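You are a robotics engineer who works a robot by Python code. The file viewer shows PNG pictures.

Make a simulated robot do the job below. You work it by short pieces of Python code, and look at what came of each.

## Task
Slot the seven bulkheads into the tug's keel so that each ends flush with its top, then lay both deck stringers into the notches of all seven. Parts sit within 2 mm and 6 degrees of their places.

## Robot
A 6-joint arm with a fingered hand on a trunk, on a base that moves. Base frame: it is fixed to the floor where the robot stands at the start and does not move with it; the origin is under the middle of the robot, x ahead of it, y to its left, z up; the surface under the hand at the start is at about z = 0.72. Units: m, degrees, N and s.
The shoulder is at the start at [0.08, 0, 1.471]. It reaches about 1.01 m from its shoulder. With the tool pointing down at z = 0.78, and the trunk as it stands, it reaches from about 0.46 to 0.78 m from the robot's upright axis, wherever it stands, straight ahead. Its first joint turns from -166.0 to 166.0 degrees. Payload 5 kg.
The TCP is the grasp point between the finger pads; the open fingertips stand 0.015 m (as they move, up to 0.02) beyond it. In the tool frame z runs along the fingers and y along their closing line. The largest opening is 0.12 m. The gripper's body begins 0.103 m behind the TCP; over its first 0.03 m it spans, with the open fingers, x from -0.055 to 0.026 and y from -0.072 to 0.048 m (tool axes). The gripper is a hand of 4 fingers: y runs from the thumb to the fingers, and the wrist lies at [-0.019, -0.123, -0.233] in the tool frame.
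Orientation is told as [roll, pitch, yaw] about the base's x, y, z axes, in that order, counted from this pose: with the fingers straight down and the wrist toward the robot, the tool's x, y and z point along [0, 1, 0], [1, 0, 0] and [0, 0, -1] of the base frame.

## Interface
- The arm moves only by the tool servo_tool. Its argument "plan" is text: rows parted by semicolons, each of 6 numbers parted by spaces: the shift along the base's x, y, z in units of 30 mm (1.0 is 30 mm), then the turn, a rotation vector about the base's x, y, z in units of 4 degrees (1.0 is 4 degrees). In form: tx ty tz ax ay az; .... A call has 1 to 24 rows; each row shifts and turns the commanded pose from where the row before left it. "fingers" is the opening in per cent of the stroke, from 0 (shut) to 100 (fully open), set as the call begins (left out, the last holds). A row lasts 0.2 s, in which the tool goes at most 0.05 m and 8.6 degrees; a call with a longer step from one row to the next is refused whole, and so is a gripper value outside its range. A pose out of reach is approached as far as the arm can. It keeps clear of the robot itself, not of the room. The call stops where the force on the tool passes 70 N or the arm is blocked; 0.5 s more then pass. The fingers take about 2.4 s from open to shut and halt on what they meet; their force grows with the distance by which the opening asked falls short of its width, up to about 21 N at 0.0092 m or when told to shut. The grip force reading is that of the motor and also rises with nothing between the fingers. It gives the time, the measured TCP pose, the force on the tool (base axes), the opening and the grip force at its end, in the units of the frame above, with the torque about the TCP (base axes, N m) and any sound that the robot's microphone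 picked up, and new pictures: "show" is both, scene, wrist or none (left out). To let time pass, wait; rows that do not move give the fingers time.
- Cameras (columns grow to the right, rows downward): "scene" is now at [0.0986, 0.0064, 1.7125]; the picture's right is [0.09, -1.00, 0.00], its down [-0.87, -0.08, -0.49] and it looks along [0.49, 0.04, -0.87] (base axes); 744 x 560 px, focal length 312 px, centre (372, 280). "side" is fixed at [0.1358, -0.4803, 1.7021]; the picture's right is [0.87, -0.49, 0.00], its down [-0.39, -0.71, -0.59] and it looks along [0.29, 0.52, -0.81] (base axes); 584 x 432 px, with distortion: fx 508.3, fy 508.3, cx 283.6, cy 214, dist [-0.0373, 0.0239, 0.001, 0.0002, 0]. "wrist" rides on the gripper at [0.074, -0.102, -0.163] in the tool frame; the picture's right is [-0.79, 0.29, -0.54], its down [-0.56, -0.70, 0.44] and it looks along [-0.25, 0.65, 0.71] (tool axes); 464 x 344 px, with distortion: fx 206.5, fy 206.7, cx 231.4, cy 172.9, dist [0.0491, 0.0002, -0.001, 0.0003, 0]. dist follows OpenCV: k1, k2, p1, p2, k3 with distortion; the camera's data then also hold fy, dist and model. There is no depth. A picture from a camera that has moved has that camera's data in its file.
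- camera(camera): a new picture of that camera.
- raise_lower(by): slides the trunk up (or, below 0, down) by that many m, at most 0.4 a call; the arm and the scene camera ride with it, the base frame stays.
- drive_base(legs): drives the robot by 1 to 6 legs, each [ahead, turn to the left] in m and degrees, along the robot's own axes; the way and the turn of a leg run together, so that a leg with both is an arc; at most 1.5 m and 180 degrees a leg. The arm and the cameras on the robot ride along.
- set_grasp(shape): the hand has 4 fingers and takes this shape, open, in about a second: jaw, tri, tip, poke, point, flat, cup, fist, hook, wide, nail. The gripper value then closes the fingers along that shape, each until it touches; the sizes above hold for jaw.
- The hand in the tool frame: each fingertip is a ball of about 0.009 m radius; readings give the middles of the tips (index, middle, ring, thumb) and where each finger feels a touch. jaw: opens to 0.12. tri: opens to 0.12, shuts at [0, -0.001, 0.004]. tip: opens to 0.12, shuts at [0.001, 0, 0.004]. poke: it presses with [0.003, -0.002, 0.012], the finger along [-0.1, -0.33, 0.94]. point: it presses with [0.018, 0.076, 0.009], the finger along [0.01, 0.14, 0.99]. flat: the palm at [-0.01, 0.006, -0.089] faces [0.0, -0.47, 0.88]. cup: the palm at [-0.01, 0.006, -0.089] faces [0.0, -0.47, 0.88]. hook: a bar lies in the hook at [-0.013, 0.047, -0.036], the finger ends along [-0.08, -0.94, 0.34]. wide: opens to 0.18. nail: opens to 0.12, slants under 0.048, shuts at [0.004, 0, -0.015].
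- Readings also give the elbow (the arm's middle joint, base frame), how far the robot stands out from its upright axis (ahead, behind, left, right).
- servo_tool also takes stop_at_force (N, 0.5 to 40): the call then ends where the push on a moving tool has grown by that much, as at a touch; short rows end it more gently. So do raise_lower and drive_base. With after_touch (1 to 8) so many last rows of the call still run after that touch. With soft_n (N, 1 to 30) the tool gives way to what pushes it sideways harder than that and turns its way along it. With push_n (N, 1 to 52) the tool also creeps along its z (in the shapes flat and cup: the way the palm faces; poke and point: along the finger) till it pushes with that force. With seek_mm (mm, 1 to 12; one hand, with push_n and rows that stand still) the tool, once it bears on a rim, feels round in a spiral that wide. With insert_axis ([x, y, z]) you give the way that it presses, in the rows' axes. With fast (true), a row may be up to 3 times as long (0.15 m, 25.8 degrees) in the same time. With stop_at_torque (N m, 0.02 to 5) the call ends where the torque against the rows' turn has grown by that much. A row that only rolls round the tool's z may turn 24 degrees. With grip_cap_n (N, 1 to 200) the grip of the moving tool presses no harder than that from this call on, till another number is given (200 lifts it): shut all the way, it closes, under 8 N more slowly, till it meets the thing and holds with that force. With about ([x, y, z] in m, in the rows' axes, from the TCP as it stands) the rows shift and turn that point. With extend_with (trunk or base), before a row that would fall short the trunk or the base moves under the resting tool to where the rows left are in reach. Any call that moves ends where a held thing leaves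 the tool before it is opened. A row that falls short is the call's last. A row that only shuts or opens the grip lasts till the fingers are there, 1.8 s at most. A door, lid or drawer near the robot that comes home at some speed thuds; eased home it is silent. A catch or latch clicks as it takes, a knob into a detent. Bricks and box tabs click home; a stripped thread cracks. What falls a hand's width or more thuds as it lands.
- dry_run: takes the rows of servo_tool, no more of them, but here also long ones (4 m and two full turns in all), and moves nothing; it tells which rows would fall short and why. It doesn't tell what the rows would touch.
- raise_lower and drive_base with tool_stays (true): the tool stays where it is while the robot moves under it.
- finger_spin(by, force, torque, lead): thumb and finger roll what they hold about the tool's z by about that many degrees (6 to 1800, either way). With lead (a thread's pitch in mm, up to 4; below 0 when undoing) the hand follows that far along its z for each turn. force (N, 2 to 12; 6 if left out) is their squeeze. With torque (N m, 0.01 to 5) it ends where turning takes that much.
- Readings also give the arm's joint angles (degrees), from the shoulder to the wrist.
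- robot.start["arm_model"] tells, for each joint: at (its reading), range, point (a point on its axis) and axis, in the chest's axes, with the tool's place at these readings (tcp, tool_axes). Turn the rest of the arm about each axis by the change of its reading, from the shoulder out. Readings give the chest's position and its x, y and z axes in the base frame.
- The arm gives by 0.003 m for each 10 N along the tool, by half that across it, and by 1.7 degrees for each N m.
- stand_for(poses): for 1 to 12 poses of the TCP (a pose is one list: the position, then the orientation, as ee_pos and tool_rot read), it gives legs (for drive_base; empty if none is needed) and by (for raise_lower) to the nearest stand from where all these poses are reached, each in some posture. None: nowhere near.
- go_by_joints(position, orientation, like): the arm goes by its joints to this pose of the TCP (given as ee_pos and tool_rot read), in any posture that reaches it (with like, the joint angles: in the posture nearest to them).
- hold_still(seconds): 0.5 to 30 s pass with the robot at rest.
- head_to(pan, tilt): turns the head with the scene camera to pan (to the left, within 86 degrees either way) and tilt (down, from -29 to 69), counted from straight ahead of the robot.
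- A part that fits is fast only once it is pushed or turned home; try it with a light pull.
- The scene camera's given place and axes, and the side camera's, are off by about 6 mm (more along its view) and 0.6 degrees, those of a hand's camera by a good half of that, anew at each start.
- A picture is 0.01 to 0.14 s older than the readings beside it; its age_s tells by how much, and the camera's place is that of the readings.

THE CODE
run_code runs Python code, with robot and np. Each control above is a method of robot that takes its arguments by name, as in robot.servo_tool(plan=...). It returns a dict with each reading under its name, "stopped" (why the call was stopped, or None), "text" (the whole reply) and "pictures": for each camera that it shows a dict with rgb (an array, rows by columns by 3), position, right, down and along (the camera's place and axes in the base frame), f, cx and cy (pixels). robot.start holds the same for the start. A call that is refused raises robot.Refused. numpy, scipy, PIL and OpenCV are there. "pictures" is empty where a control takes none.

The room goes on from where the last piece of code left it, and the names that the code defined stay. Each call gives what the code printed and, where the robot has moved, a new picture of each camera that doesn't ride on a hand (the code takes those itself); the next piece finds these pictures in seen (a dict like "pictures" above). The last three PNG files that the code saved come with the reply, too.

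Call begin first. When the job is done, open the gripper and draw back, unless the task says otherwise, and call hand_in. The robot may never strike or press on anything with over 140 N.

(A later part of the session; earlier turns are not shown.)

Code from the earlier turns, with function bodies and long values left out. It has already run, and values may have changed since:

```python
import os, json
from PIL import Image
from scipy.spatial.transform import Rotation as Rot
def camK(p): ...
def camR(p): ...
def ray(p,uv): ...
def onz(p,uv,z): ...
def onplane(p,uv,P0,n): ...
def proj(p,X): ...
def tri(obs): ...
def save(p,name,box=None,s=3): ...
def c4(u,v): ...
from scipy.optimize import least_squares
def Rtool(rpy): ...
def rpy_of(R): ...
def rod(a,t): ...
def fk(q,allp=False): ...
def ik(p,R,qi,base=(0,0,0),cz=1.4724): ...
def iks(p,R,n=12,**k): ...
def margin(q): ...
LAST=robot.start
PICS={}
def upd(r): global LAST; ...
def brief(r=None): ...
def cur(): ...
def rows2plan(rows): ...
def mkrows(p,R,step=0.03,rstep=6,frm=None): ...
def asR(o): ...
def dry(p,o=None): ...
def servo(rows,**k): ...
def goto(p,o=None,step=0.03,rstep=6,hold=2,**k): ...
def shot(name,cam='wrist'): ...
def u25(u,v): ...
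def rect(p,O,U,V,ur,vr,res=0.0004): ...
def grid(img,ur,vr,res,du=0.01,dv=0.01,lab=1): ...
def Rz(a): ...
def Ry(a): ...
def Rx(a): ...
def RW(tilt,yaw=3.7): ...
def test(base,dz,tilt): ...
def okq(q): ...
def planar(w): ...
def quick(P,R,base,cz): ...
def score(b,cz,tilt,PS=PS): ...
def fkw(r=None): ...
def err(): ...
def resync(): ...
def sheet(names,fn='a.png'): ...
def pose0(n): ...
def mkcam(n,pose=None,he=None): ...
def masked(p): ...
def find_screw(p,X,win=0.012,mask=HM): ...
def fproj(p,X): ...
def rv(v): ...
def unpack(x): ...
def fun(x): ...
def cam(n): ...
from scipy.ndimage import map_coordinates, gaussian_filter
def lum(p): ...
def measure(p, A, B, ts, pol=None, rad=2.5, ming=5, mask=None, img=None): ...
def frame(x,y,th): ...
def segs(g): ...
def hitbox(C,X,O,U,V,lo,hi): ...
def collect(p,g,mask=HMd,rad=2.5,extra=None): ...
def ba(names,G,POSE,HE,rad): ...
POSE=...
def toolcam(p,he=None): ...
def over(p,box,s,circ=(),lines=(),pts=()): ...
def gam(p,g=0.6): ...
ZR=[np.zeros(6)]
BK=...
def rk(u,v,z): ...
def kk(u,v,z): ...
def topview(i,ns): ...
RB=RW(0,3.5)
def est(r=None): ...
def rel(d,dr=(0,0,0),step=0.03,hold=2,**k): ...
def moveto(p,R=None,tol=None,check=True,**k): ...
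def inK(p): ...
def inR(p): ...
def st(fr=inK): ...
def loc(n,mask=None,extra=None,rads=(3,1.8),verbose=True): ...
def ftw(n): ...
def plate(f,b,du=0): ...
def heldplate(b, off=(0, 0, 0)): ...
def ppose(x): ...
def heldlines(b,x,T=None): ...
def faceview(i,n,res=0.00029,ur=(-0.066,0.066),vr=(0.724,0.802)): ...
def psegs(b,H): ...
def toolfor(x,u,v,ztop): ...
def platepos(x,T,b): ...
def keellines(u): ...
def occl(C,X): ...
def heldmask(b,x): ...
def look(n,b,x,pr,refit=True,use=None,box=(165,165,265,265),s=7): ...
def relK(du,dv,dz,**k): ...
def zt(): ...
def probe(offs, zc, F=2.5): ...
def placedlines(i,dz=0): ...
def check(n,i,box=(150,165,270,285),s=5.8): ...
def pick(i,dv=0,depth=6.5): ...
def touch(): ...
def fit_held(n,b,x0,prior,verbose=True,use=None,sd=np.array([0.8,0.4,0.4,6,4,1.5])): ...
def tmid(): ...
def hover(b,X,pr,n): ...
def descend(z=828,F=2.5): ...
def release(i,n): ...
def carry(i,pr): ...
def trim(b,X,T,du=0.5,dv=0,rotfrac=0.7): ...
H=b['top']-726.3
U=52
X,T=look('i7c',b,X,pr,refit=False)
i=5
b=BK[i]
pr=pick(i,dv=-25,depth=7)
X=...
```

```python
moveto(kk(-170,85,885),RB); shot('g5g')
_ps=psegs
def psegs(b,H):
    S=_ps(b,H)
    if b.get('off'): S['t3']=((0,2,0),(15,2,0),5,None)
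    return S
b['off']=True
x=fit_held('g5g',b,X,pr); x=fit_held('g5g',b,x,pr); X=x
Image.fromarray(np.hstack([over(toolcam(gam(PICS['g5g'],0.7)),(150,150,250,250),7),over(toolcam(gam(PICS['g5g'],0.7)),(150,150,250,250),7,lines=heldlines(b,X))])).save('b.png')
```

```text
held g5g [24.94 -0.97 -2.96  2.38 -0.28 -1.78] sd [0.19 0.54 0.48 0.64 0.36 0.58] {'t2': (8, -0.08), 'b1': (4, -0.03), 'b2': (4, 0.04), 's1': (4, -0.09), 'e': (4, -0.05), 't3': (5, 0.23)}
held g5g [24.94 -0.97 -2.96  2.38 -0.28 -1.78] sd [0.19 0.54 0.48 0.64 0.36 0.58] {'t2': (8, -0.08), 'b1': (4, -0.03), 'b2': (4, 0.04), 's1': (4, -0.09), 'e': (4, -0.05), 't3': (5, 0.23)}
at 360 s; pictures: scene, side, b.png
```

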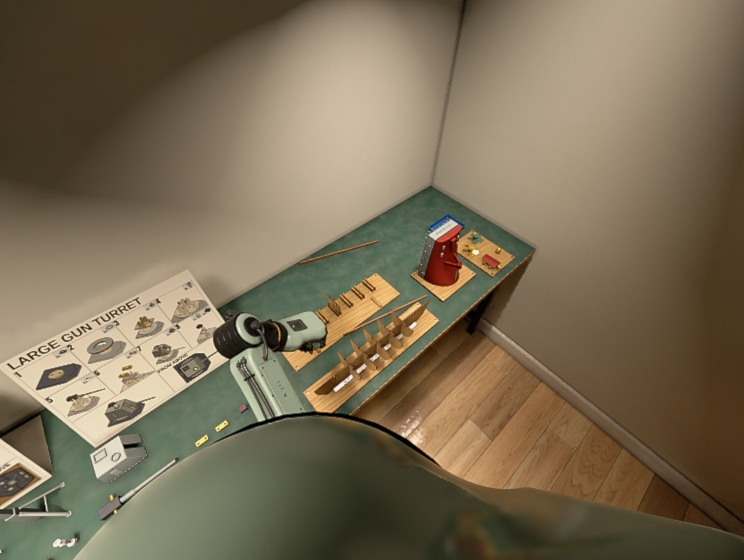

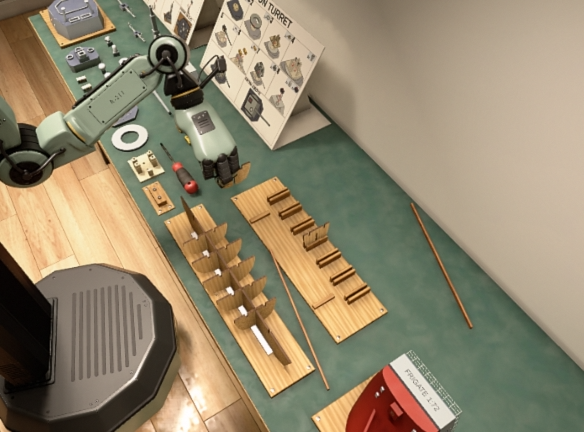

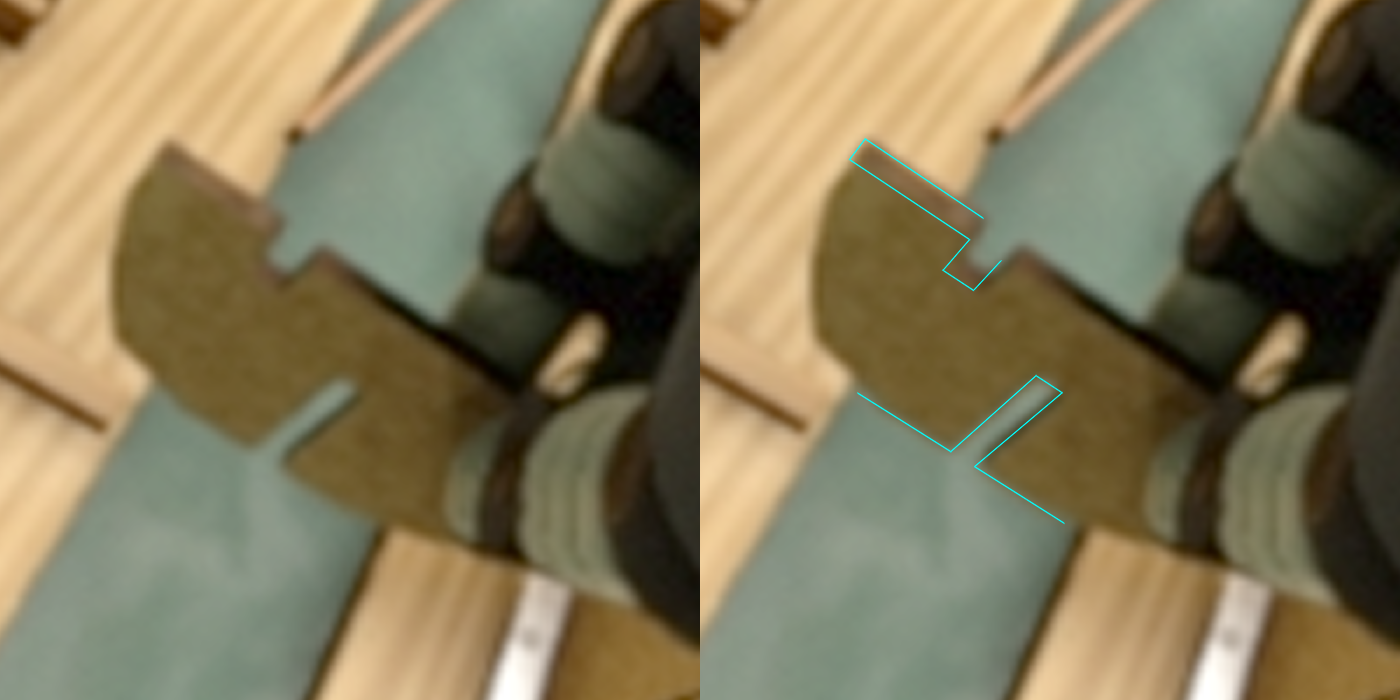

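```python
X=np.array([25.0,-0.5,-2.6,2.4,0.15,-1.9])
H=b['top']-726.3; U=-156
moveto(*toolfor(X,U,0,810+H+25)); moveto(*toolfor(X,U+0.3,0,810+H+4.5),tol=0.0006,step=0.006); st()
X,T=look('i5a',b,X,pr,refit=False,box=(150,155,250,255))
print(fit_held('i5a',b,X,pr))
```

```text
uvz [-154.9  -25.5  866.9] rot [-0.2  -2.05  2.31] F [0.15, 0.21, -0.13] M [0.03, 0.03, -0.04] w 0.0001 gf 11.6 stop None
   > touch: [[0.0111, 0.0032, 0.0046], [-0.0122, 0.0024, 0.0035], -, [-0.0002, -0.0006, 0.0043]]
loc i5a 72 mad 0.16 [ 0.07 -0.47 -1.02  0.05  0.   -0.01] sd [0.14 0.18 0.4 ]
plate top [ 1.14 -0.37 58.49] bottom [ 1.21 -0.24  3.79] rot [-0.07 -0.14 -0.1 ]
held i5a [25.2   0.55 -3.03  2.98  0.92 -4.43] sd [0.72 0.38 0.4  1.1  0.41 1.47] {'t2': (5, -0.04), 'b1': (1, 0.04), 'b2': (2, -0.02), 's1': (4, -0.07), 't3': (3, 0.12)}
[25.2001  0.5542 -3.0321  2.9758  0.9219 -4.4344]
at 363 s; pictures: scene, side, a.png
```

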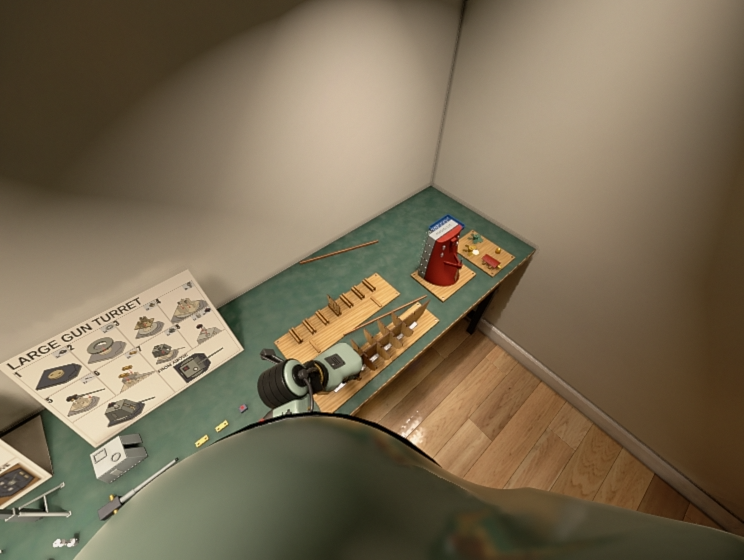

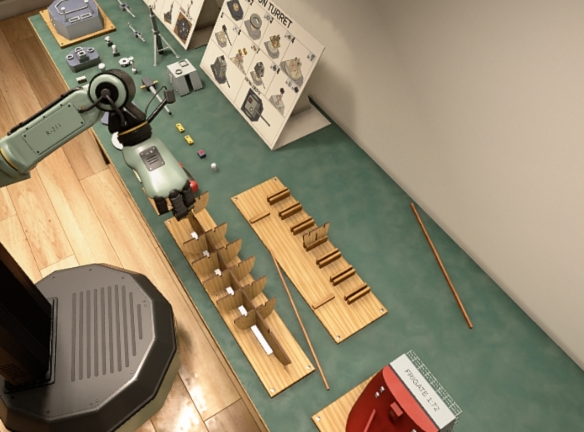

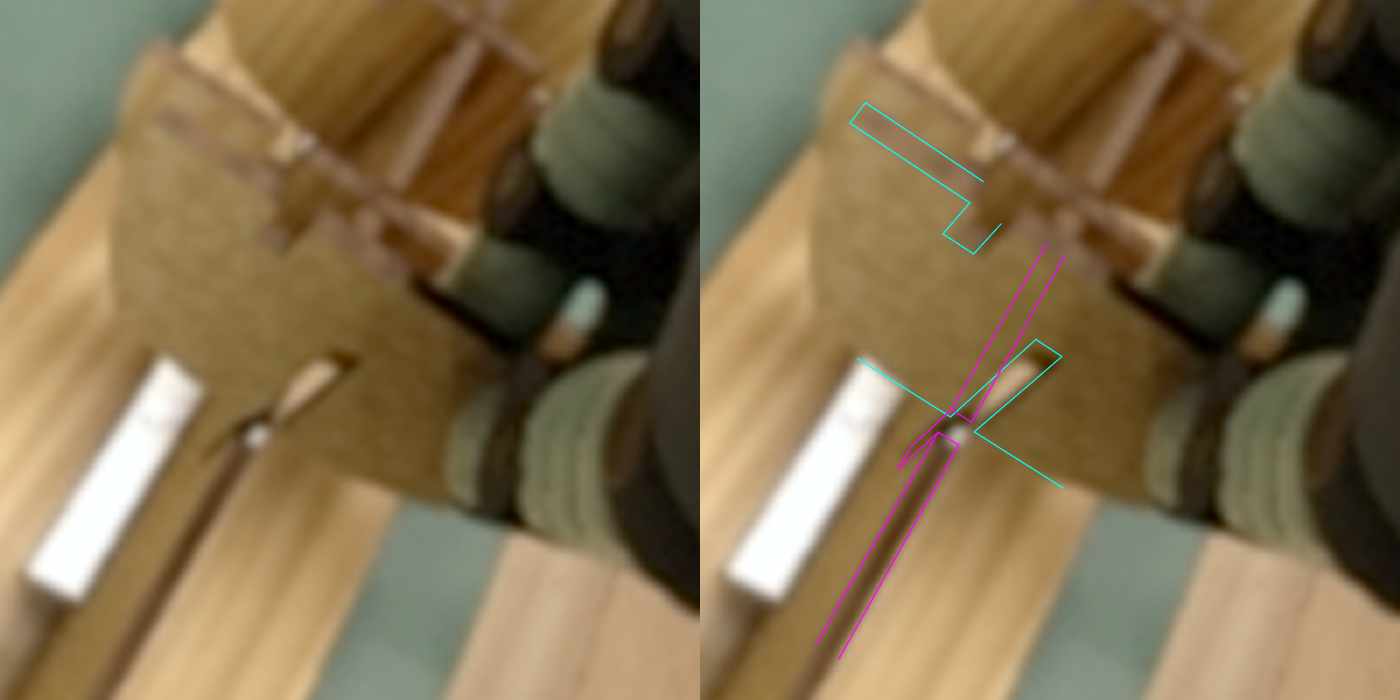

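```python
cands=[np.array([25.0,-0.3,-2.7,2.5,0.2,-3.2]),np.array([25.2,0.55,-3.03,2.98,0.92,-4.43])]
p=gam(cam('i5a'),0.8)
Image.fromarray(np.hstack([over(p,(168,165,223,230),12.5,lines=heldlines(b,x,T)) for x in cands])).save('a.png')
for x in cands: print(platepos(x,T,b))
```

```text
(array([-154.6132,   -0.2149,  868.0256]), array([-154.595 ,   -1.3235,  813.3369]), array([-0.0916,  1.1579, -0.1938]))
(array([-153.4795,    0.1227,  867.7996]), array([-154.1857,   -2.15  ,  813.1514]), array([ 0.5803,  2.4252, -0.6327]))
at 363 s; pictures: a.png
```

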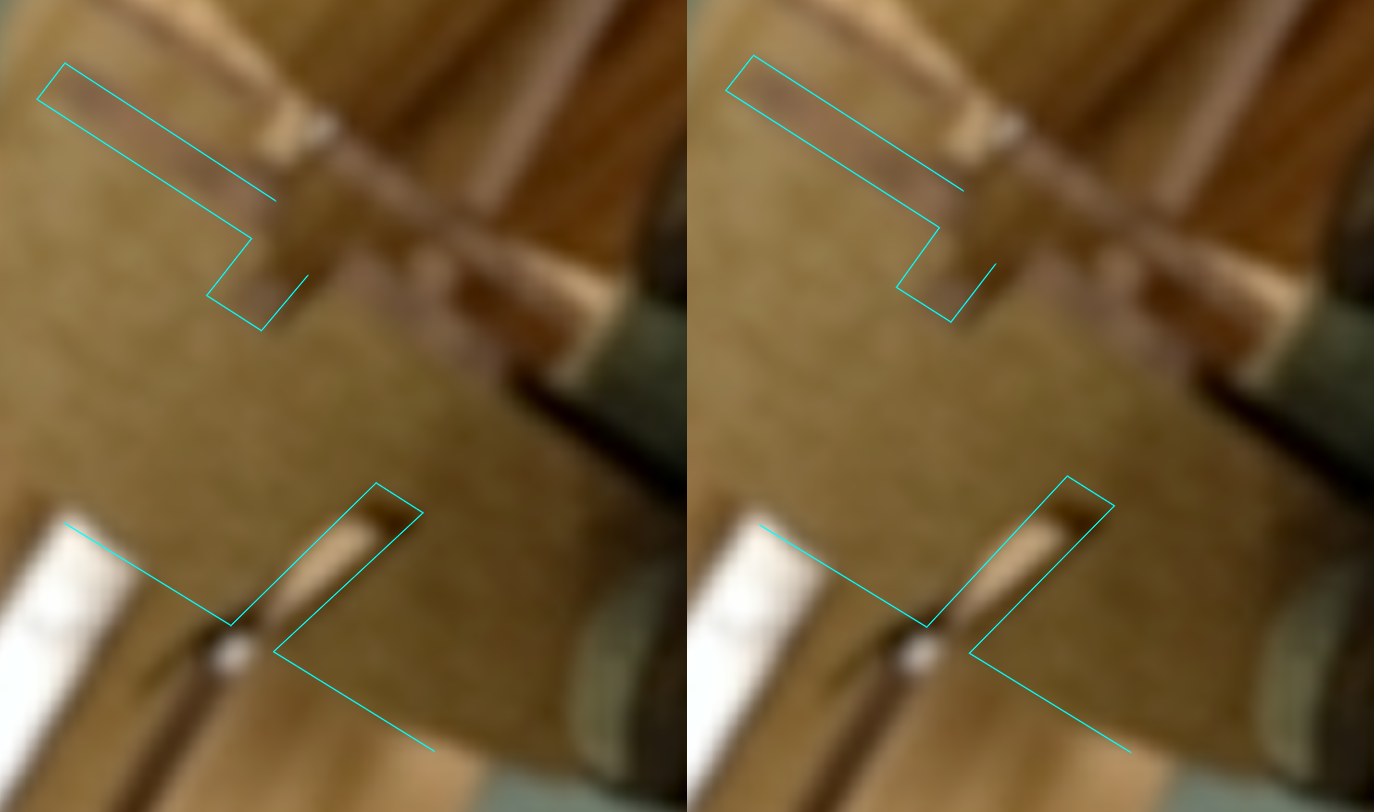

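```python
X=np.array([24.8,-0.3,-2.7,2.5,0.2,-3.3])
trim(b,X,T,0.4,0.2,rotfrac=1.0); descend(822)
X,T=look('i5b',b,X,pr,refit=False,box=(150,155,250,255))
```

```text
STOPPED stopped in row 5: the force on the tool changed by as much as was asked; the commanded pose now lies on the row's line, as far along as the tool got
z 859.3 F [0.2, -0.1, -1.0]
loc i5b 73 mad 0.16 [-0.01 -0.68 -0.77  0.04  0.01 -0.01] sd [0.13 0.15 0.37]
plate top [ 0.38 -0.59 51.18] bottom [ 0.6  -0.75 -3.51] rot [-0.24  0.16 -0.19]
at 366 s; pictures: scene, side, a.png
```

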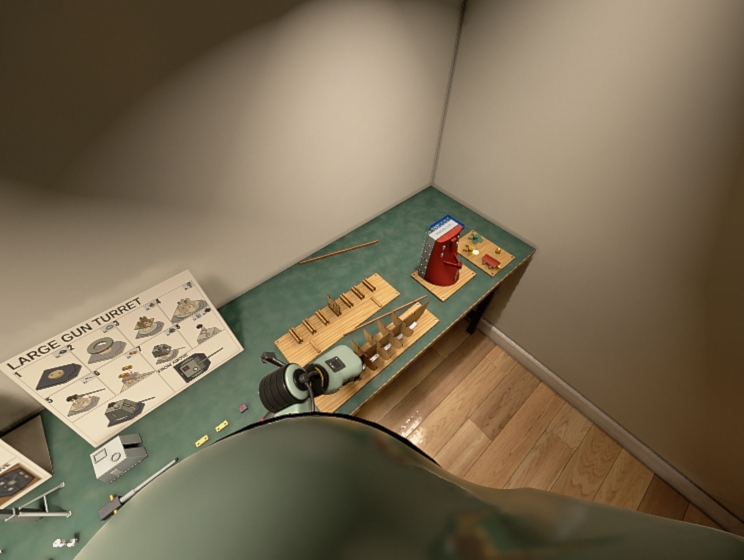

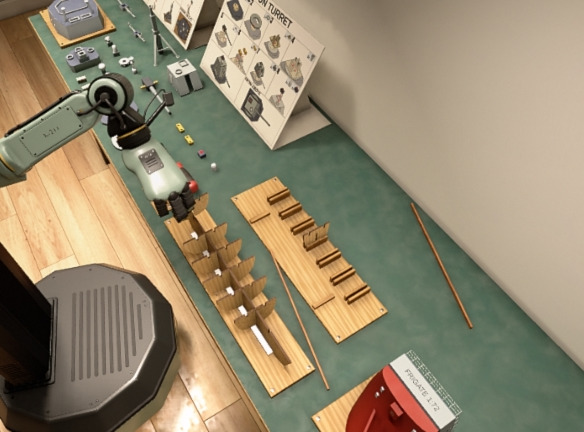

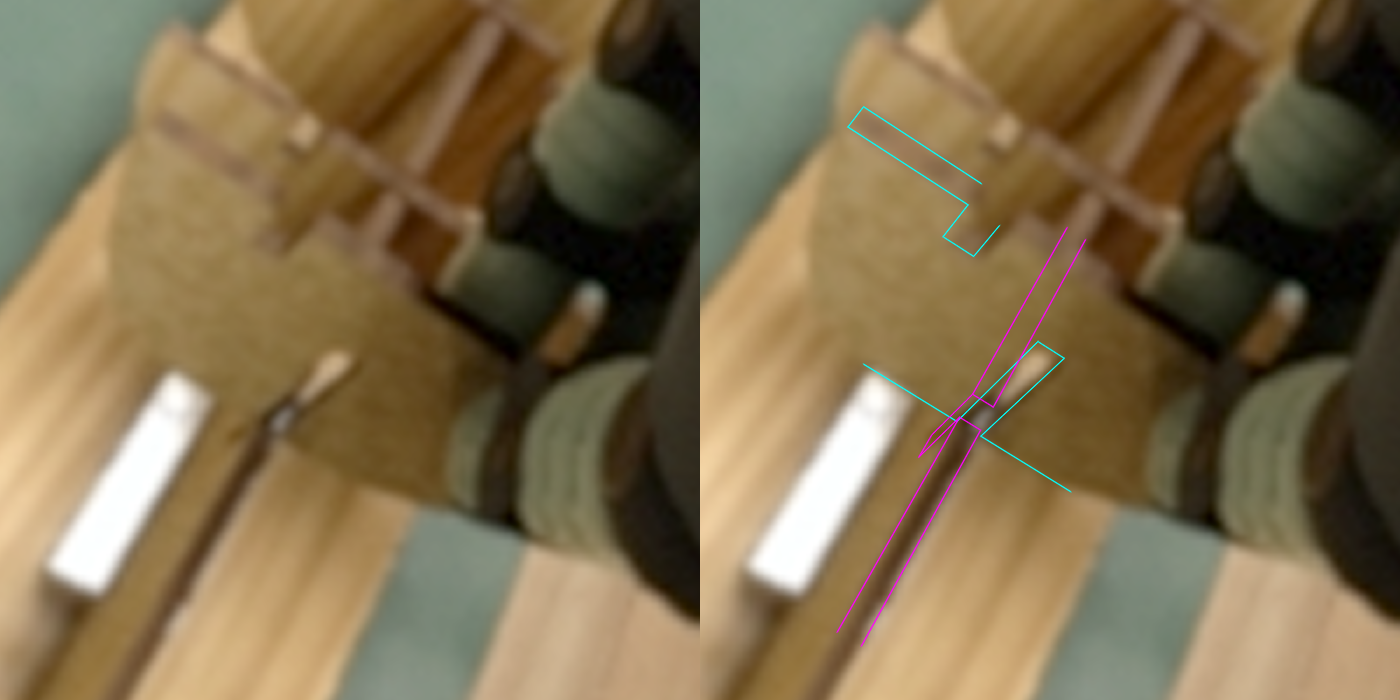

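```python
relK(0,0.7,0); descend(822,F=2.8)
X,T=look('i5c',b,X,pr,refit=False,box=(150,155,250,255))
```

```text
STOPPED stopped in row 2: the force on the tool changed by as much as was asked; the commanded pose now lies on the row's line, as far along as the tool got
z 859.8 F [-0.9, -0.1, 1.3]
loc i5c 73 mad 0.17 [-0.14 -0.28 -1.29  0.07  0.01  0.01] sd [0.13 0.18 0.41]
plate top [ 0.26 -0.04 51.09] bottom [ 0.54 -0.22 -3.61] rot [-0.3   0.16 -0.21]
at 367 s; pictures: scene, side, a.png
```

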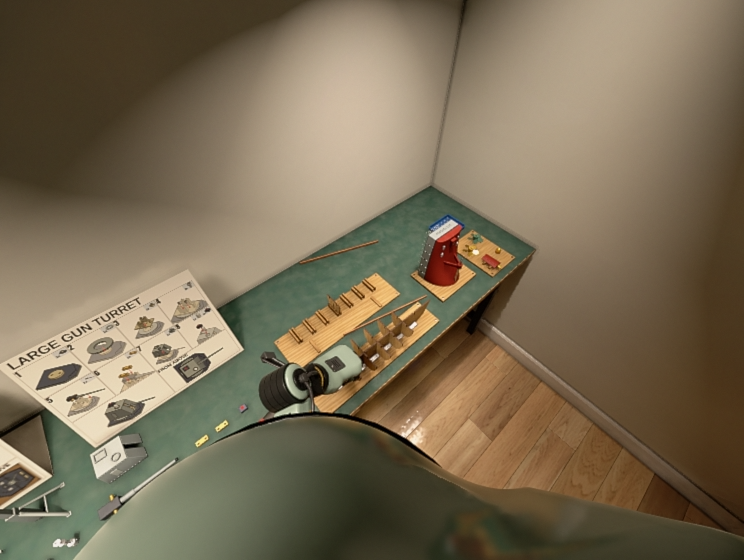

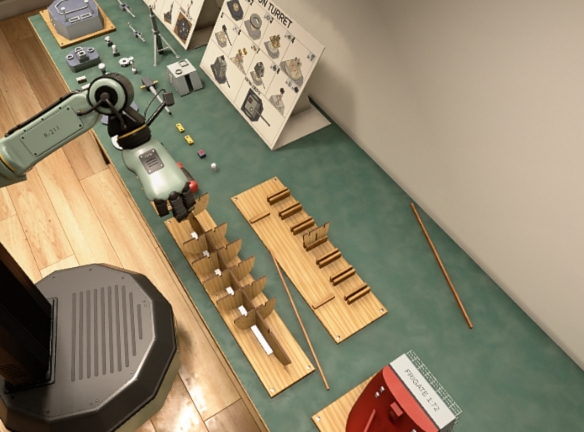

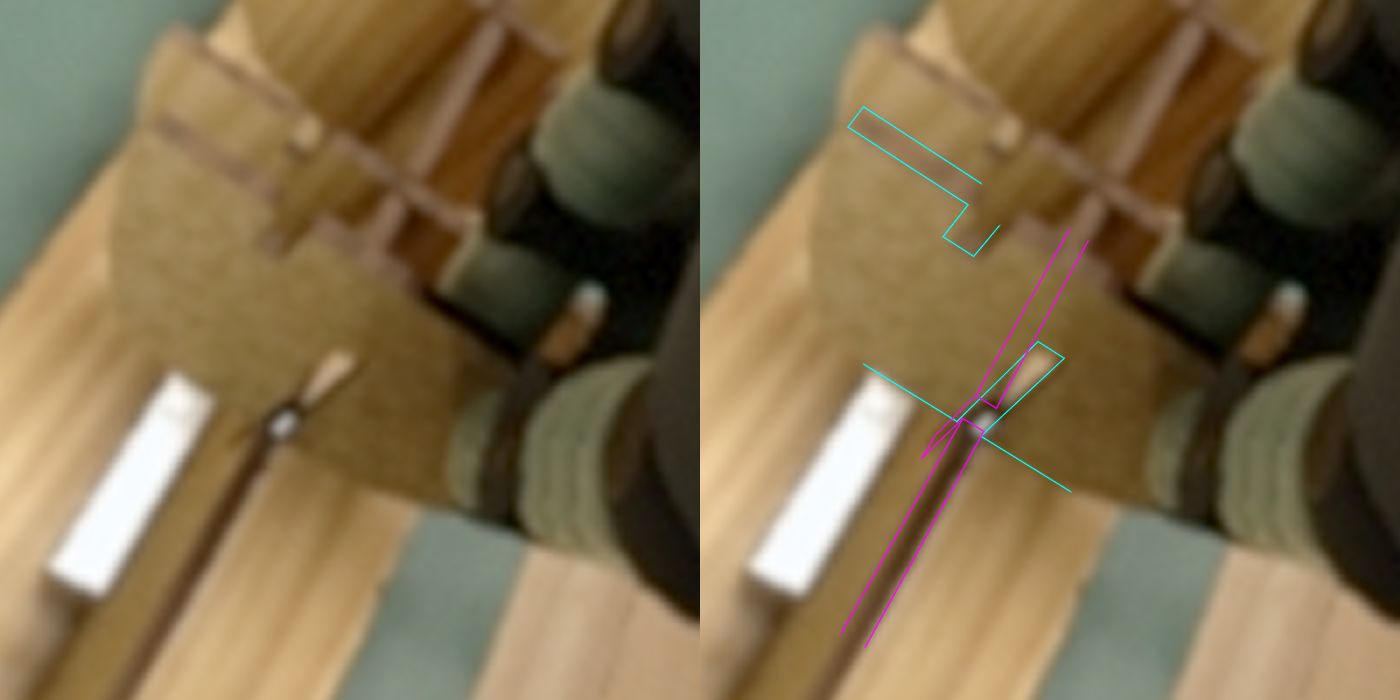

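```python
relK(0,0,5,hold=5); print(inK(est()[0]).round(1),LAST['mean force'],LAST['moment'])
for k in range(6):
    relK(0,0,-1,hold=5); print(inK(est()[0]).round(1),LAST['mean force'],LAST['moment'],LAST['joint angles'])
    if LAST['mean force'][2]>1.5: break
print(LAST['text'])
X,T=look('i5d',b,X,pr,refit=False,box=(170,190,215,235),s=15)
```

```text
[-155.3  -24.   864.7] [0.24, -0.26, -0.32] [0.0, 0.01, 0.03]
[-155.5  -24.   864. ] [0.26, -0.1, 0.07] [-0.02, 0.01, 0.0] [-7.2, -14.9, 0.0, 128.6, -35.9, -98.0, 66.3]
[-156.1  -23.3  862.5] [-0.32, -0.1, -0.37] [0.01, -0.01, 0.0] [-7.4, -14.9, 0.0, 128.4, -35.9, -97.9, 66.5]
[-155.8  -22.7  861.5] [0.2, 0.12, -0.24] [0.0, 0.0, -0.04] [-7.4, -14.9, 0.0, 128.2, -35.9, -97.7, 66.6]
[-156.3  -23.5  860.2] [-0.11, 0.04, 0.19] [0.02, -0.07, -0.04] [-7.4, -15.0, 0.0, 128.1, -35.9, -97.6, 66.7]
[-154.8  -24.3  859.1] [-0.43, 0.06, 2.91] [-0.03, -0.04, 0.01] [-7.1, -15.2, 0.0, 128.0, -35.8, -97.2, 66.8]
clock: 375.0
ee_pos: [0.257, 0.1842, 0.8588]
tool_rot: [3.3, -0.6, -84.2]
force: [-1.3, 0.1, 2.9]
mean force: [-0.43, 0.06, 2.91]
moment: [-0.03, -0.04, 0.01]
grip_width: 0.0012
gripper_force: 11.9
shape: tri
fingertips: [[0.0093, 0.009, 0.0048], [-0.0117, 0.0089, 0.0031], [-0.0328, -0.0057, -0.0766], [-0.0002, -0.0086, 0.0028]]
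touch: [[0.0104, 0.0021, 0.0042], [-0.0125, 0.0025, 0.0036], -, [0.0, -0.0025, 0.004]]
joint angles: [-7.1, -15.2, 0.0, 128.0, -35.8, -97.2, 66.8]
elbow: [-0.1154, 0.3555, 0.994]
joints allow a turn about the tool's z of: [20.0, 0.0]
trunk travel left (down, up): [-0.675, 0.165]
robot x, y, heading: [-0.1225, 0.3702, -15.8]
stands out: [0.452, 0.296, 0.338, 0.338]
chest position: [-0.1218, 0.3688, 1.3963]
chest axes: [[0.9613, -0.2754, 0.0003], [0.2754, 0.9613, 0.0], [-0.0002, 0.0001, 1.0]]
head pan, tilt: [-22.0, 52.0]
loc i5d 73 mad 0.15 [ 0.02 -0.15 -0.59  0.04 -0.    0.03] sd [0.13 0.15 0.37]
plate top [ 1.17  0.76 51.22] bottom [ 1.44  0.65 -3.48] rot [-0.3   0.09 -0.25]
at 375 s; pictures: scene, side, a.png
```

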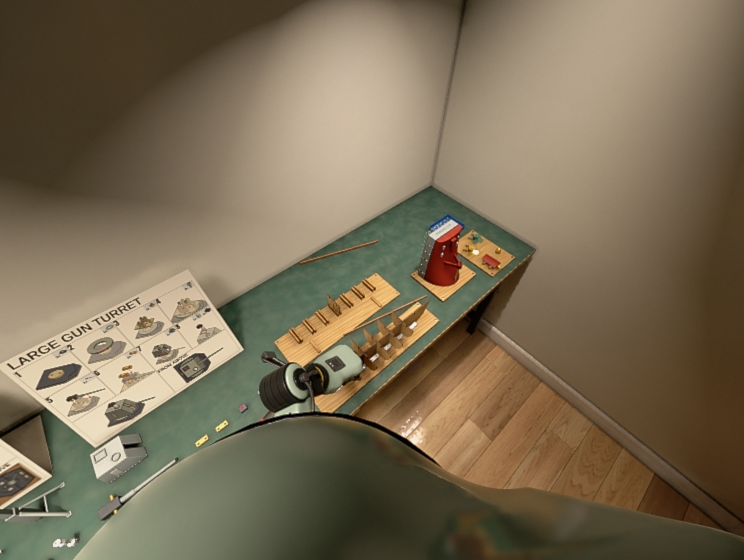

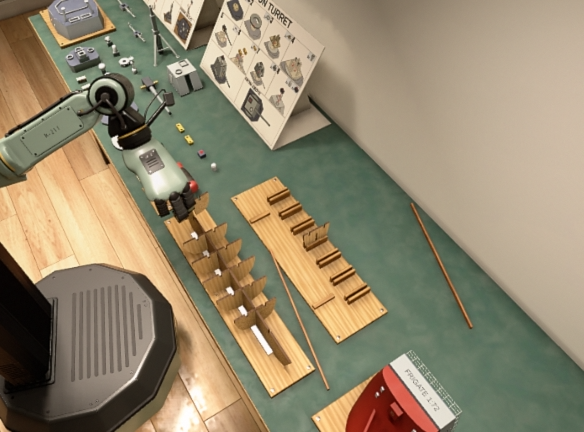

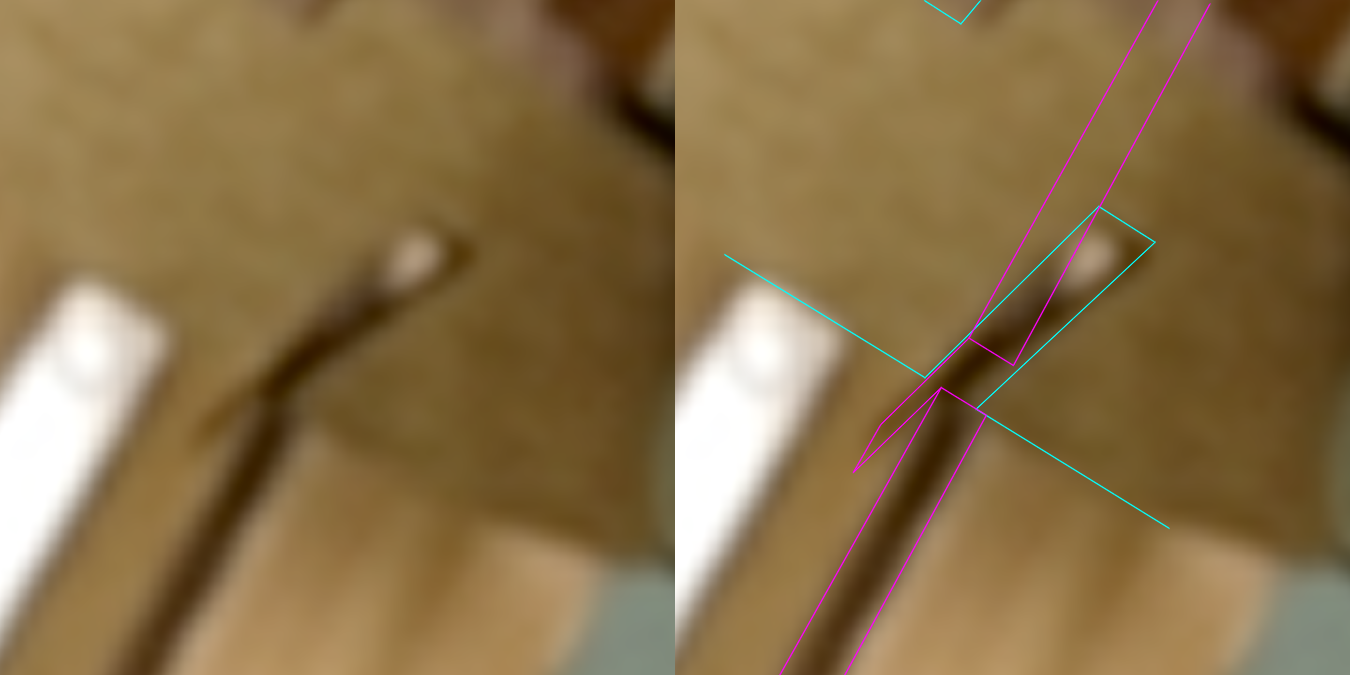

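```python
FLOOR=729.2
def Hof(b): return b['top']-FLOOR
def fit_held(n,b,x0,prior,verbose=True,use=None,sd=np.array([0.8,0.4,0.4,6,4,2.5])):
    p=toolcam(PICS[n]); H=Hof(b); S=psegs(b,H); x=np.array(x0,float); I=gaussian_filter((p['rgb'].astype(float)@[.299,.587,.114]),0.5)
    for rad in (2.4,1.8,1.5,1.4):
        t,R=ppose(x); P=[];UV=[];NN=[];KK=[]
        for k,(A,B,m,pol) in S.items():
            if use and k not in use: continue
            A=np.array(A)/1000;B=np.array(B)/1000
            for q in measure(p,t+R@A,t+R@B,(np.arange(m)+.5)/m,pol=None if pol is None else R@pol,rad=rad,ming=4,img=I):
                P.append(A+(B-A)*q[0]);UV.append(q[1]);NN.append(q[2]);KK.append(k)
        P=np.array(P);UV=np.array(UV);NN=np.array(NN)
        def f(x):
            t,R=ppose(x); return np.r_[((fproj(p,t+P@R.T)-UV)*NN).sum(1)/0.35,(x-prior)/sd]
        s=least_squares(f,x,loss='soft_l1'); x=s.x
    if verbose: print('held',n,x.round(2),'sd',np.sqrt(np.diag(np.linalg.inv(s.jac.T@s.jac))).round(2),{k:(KK.count(k),round(float(np.mean([r for r,j in zip(s.fun,KK) if j==k]))*.35,2)) for k in S if k in KK})
    return x
def heldlines(b,x,T=None):
    t,R=ppose(x); H=Hof(b); w=b['w']; d=b['d']
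    if T is not None: t,R=T[0]+T[1]@t,T[1]@R
    F=lambda L:t+np.array(L,float)/1000@R.T
    return [(F([(17.5,-2,0),(17.5,-2,10),(22.5,-2,10),(22.5,-2,0),(w,-2,0),(w,2,0),(22.5,2,0)]),(0,255,255)),(F([(-20,-2,H),(-2.3,-2,H),(-2.3,-2,d),(2.3,-2,d),(2.3,-2,H),(20,-2,H)]),(0,255,255))]
def platepos(x,T,b):
    t,R=ppose(x); H=Hof(b); o=T[0]+T[1]@t; Rw=T[1]@R
    return inK(o),inK(o+Rw@[0,0,H/1000]),np.degrees(Rot.from_matrix(Rw@RB.T).as_rotvec())
pr[1]=0.3
x=fit_held('g5g',b,[25,0,-3,2.4,1.5,-1.8],pr)
relK(0,0,22,step=0.008); 
X0=x.copy(); X0[5]-=2
X,T=look('i5e',b,X0,pr,box=(150,155,250,255)); print(touch())
```

```text
held g5g [25.13 -0.88 -2.95  2.29  1.83 -1.7 ] sd [0.19 0.53 0.48 0.66 0.36 0.66] {'t2': (8, -0.07), 'b1': (4, -0.01), 'b2': (4, 0.01), 's1': (4, -0.09), 'e': (4, -0.06), 't3': (5, 0.17)}
held i5e [27.55  0.66 -5.69  5.76  5.48 -9.39] sd [0.64 0.61 1.   1.68 0.53 1.76] {'t2': (7, -0.01), 'b1': (1, -0.08), 'b2': (4, 0.04), 's1': (2, -0.25), 'e': (4, -0.24), 't3': (2, -0.33)}
loc i5e 75 mad 0.14 [ 0.62 -1.17 -0.69  0.01 -0.01 -0.01] sd [0.15 0.15 0.38]
plate top [ 3.18  5.27 71.49] bottom [-1.78 -0.16 20.21] rot [ 4.97  6.48 -2.85]
[[ 10.    1.9   3.8]
 [-12.6   2.    4.6]
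 [  0.1  -0.7   4. ]]
at 376 s; pictures: scene, side, a.png
```

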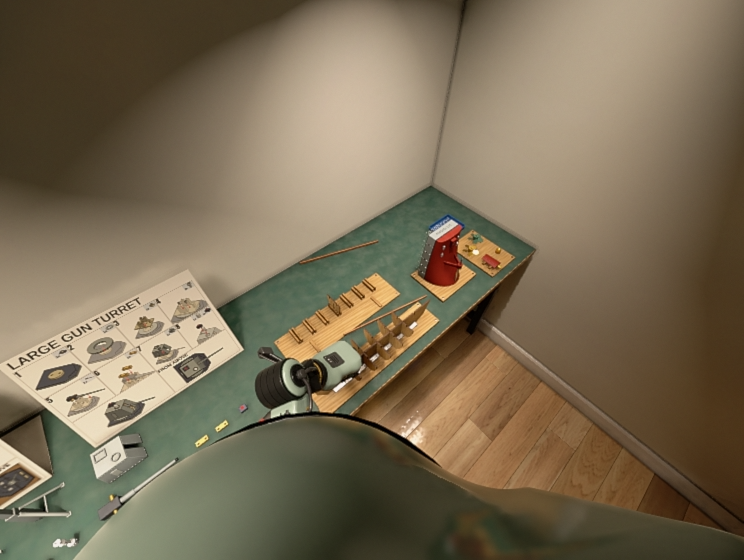

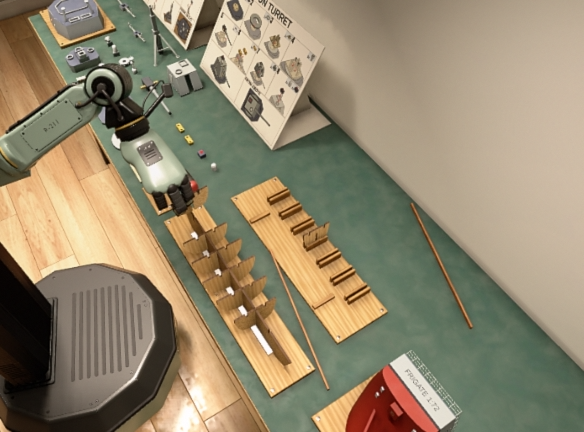

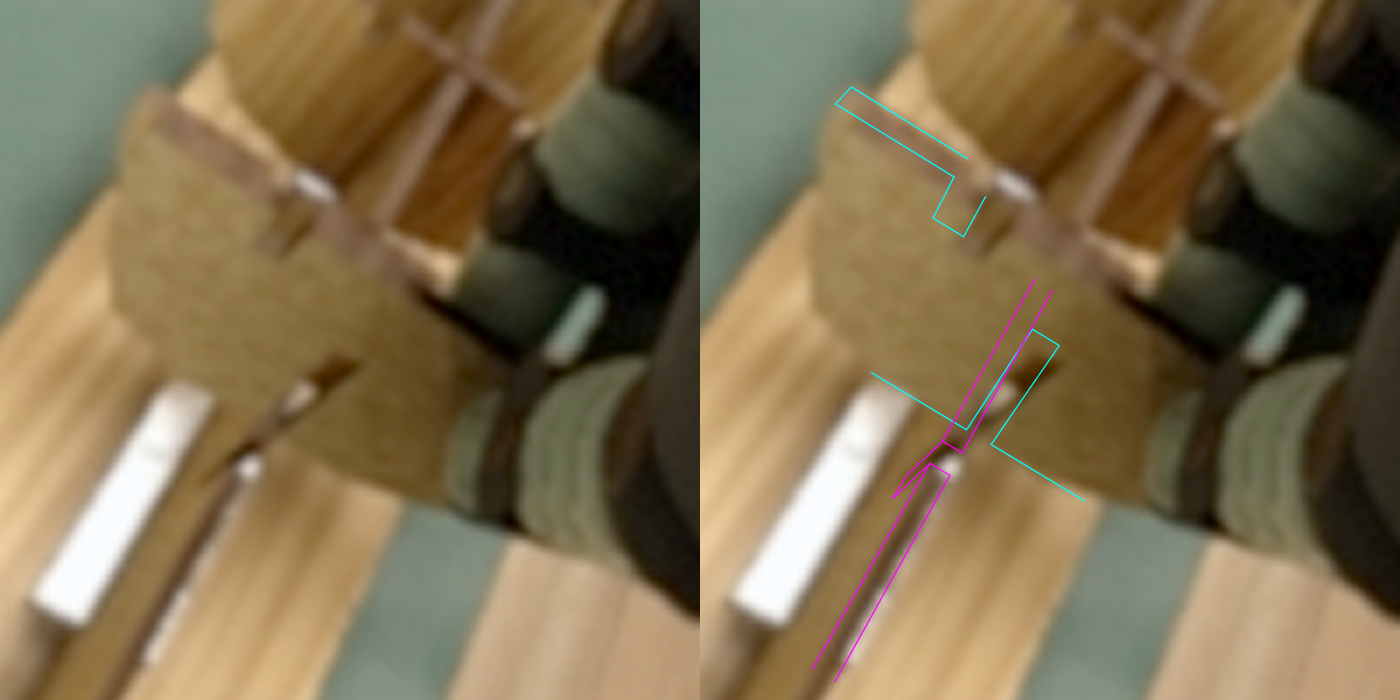

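```python
p0=est()[0]; moveto(kk(-170,85,885),None); shot('g5h'); t1=touch()
x1=fit_held('g5h',b,[25,-0.8,-2.8,2.3,2.5,-3.3],pr); x1=fit_held('g5h',b,x1,pr)
servo(ZR*10); shot('g5i'); x2=fit_held('g5i',b,x1,pr); print(t1,touch())
Image.fromarray(np.hstack([over(toolcam(gam(PICS['g5i'],0.7)),(160,160,230,230),10),over(toolcam(gam(PICS['g5i'],0.7)),(160,160,230,230),10,lines=heldlines(b,x2))])).save('b.png')
```

```text
held g5h [24.86 -1.37 -2.91  1.74  1.1  -1.34] sd [0.17 0.52 0.51 0.63 0.35 0.63] {'t2': (8, -0.03), 'b1': (4, 0.03), 'b2': (4, -0.04), 's1': (4, -0.05), 'e': (4, -0.02), 't3': (5, 0.12)}
held g5h [24.86 -1.37 -2.91  1.74  1.1  -1.34] sd [0.17 0.52 0.51 0.63 0.35 0.63] {'t2': (8, -0.03), 'b1': (4, 0.03), 'b2': (4, -0.04), 's1': (4, -0.05), 'e': (4, -0.02), 't3': (5, 0.12)}
held g5i [24.85 -1.37 -2.91  1.74  1.11 -1.31] sd [0.17 0.52 0.51 0.63 0.35 0.63] {'t2': (8, -0.04), 'b1': (4, 0.03), 'b2': (4, -0.04), 's1': (4, -0.06), 'e': (4, -0.02), 't3': (5, 0.13)}
[[ 11.    1.6   3.7]
 [-11.6   2.2   3.8]
 [  0.7  -2.5   3.9]] [[ 11.3   1.7   4.1]
 [-12.3   2.5   4.1]
 [  0.2  -2.9   3.9]]
at 380 s; pictures: scene, side, b.png
```

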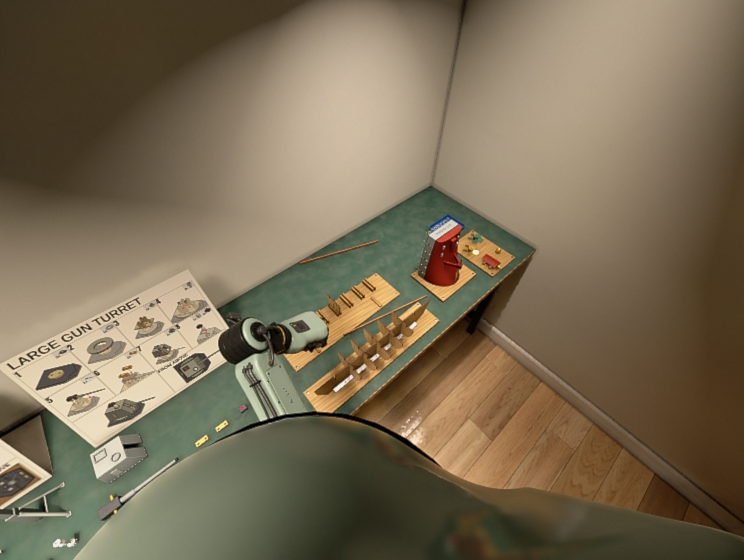

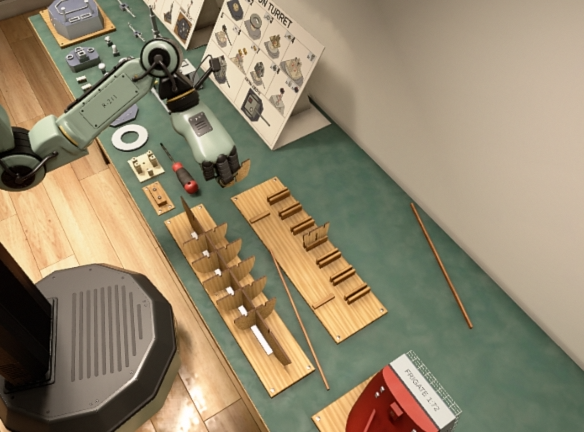

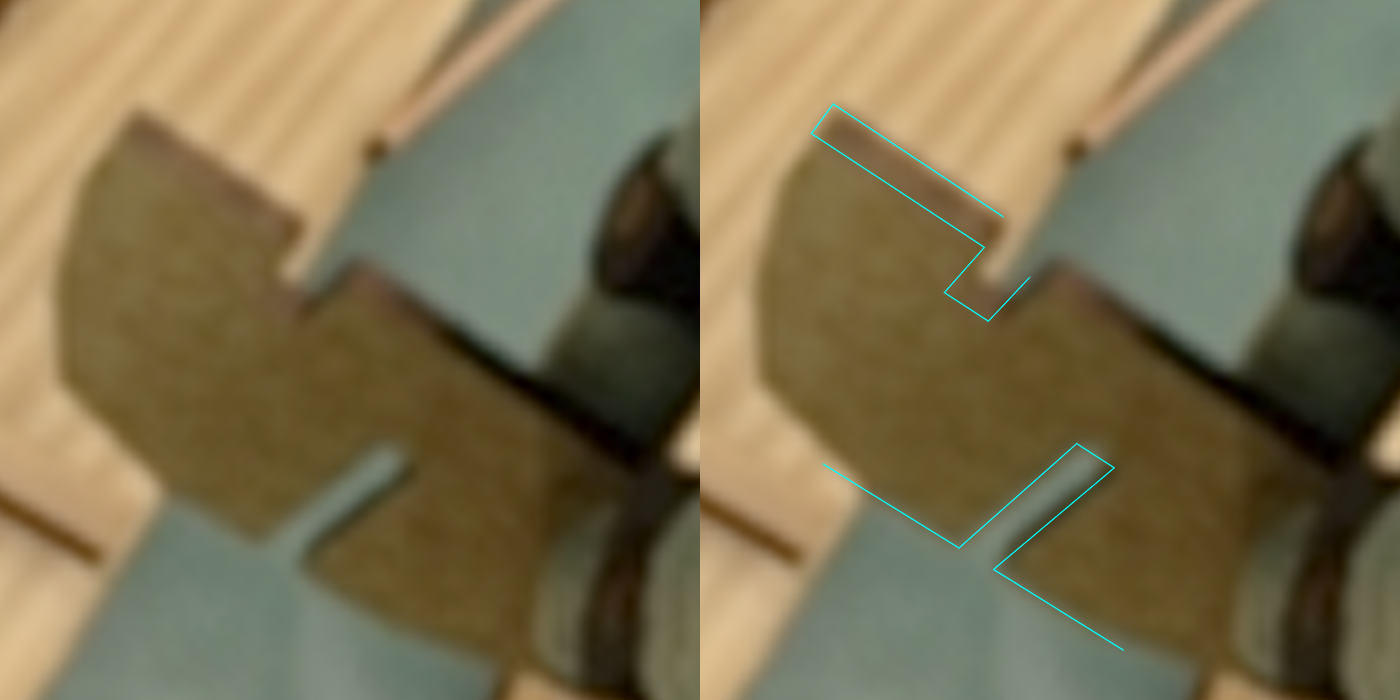

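```python
X=x2.copy(); X[0]-=0.3
for n in ('i5b','i5c','i5d'): print(n,[q.round(2) for q in platepos(X,POSE[n],b)])
H=Hof(b); U=-156
moveto(*toolfor(X,U,0,810+H+25)); moveto(*toolfor(X,U,0,810+H+4),tol=0.0006,step=0.006); st()
X,T=look('i5f',b,X,pr,refit=False,box=(160,165,230,235),s=10)
```

```text
i5b [array([-156.92,   -1.11,  862.26]), array([-157.52,    0.52,  810.49]), array([ 0.76, -1.76,  0.61])]
i5c [array([-157.04,   -0.57,  862.16]), array([-157.59,    1.05,  810.39]), array([ 0.7 , -1.76,  0.59])]
i5d [array([-156.14,    0.23,  862.3 ]), array([-156.68,    1.92,  810.53]), array([ 0.7 , -1.83,  0.56])]
uvz [-154.6  -26.3  863. ] rot [-1.18 -1.22  1.9 ] F [-0.47, -0.28, -0.2] M [-0.01, 0.0, 0.03] w 0.0006 gf 11.8 stop None
   > touch: [[0.0115, 0.0015, 0.0039], [-0.0116, 0.0024, 0.0045], -, [0.0008, -0.0019, 0.0038]]
loc i5f 71 mad 0.15 [ 1.13 -0.72 -1.11  0.03 -0.01  0.04] sd [0.14 0.15 0.39]
plate top [ 0.77 -0.61 54.73] bottom [ 0.86 -0.74  2.93] rot [-0.1   0.14  0.21]
at 384 s; pictures: scene, side, a.png
```

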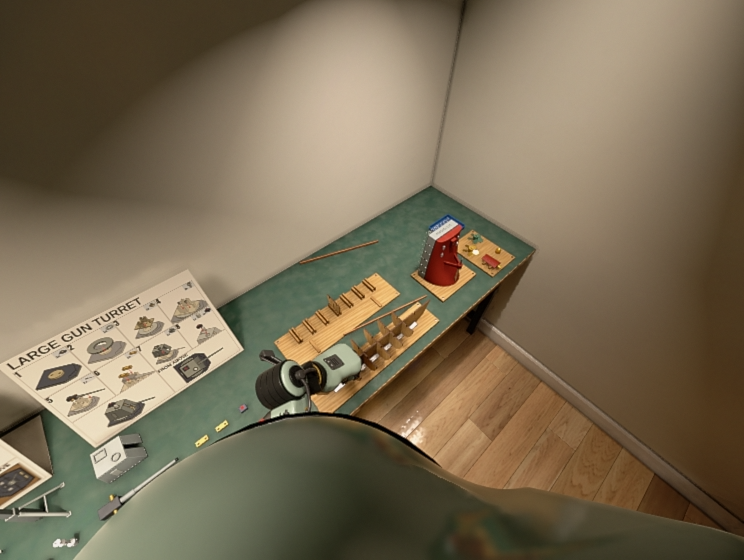

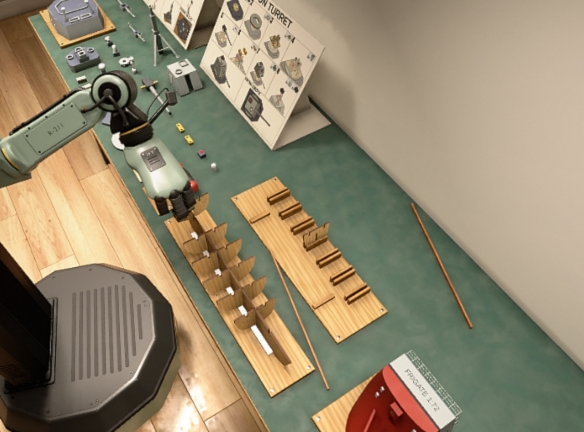

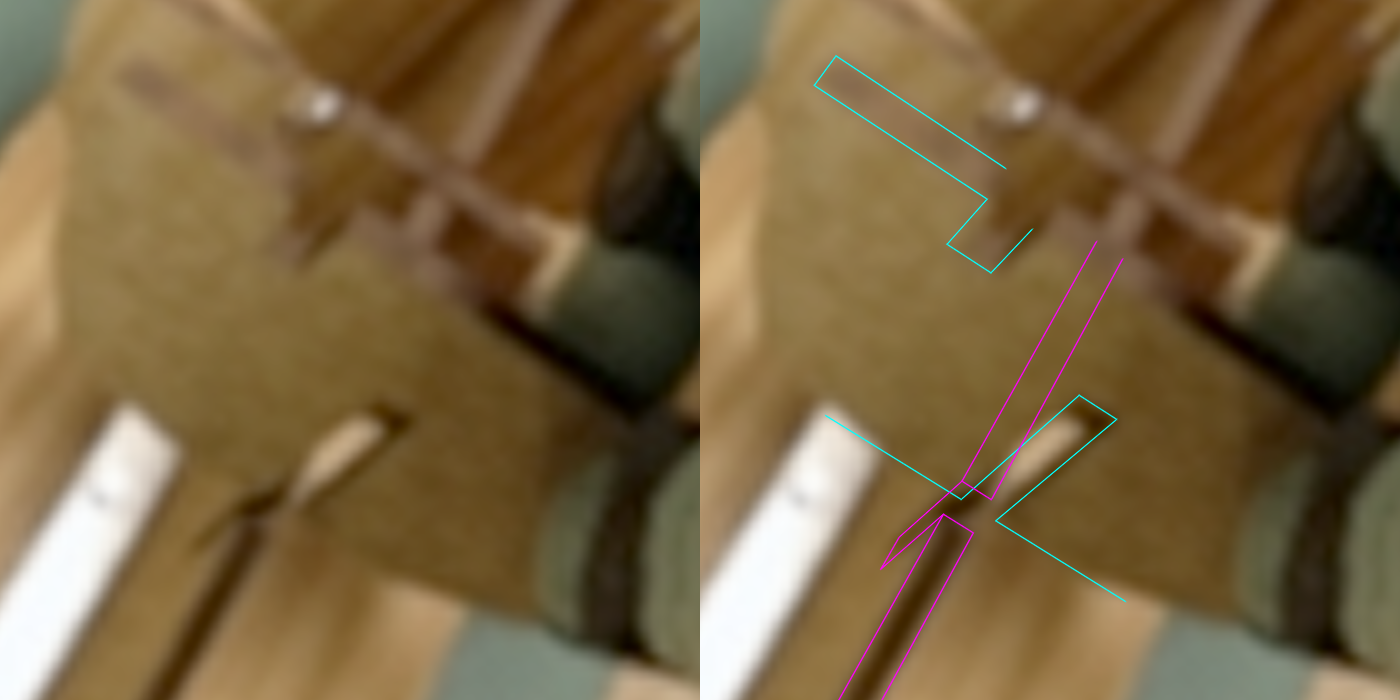

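```python
FLOOR=728.9
relK(-0.7,0.55,0); descend(822,F=2.5)
X,T=look('i5g',b,X,pr,refit=False,box=(160,165,230,235),s=10)
```

```text
STOPPED stopped in row 17: the force on the tool changed by as much as was asked; the commanded pose now lies on the row's line, as far along as the tool got
z 833.9 F [0.6, 0.2, -0.2]
loc i5g 68 mad 0.16 [ 0.52 -0.96 -1.13  0.04  0.    0.  ] sd [0.12 0.14 0.34]
plate top [-0.65 -0.29 25.72] bottom [ -0.59  -0.31 -26.38] rot [-0.07  0.01  0.21]
at 388 s; pictures: scene, side, a.png
```

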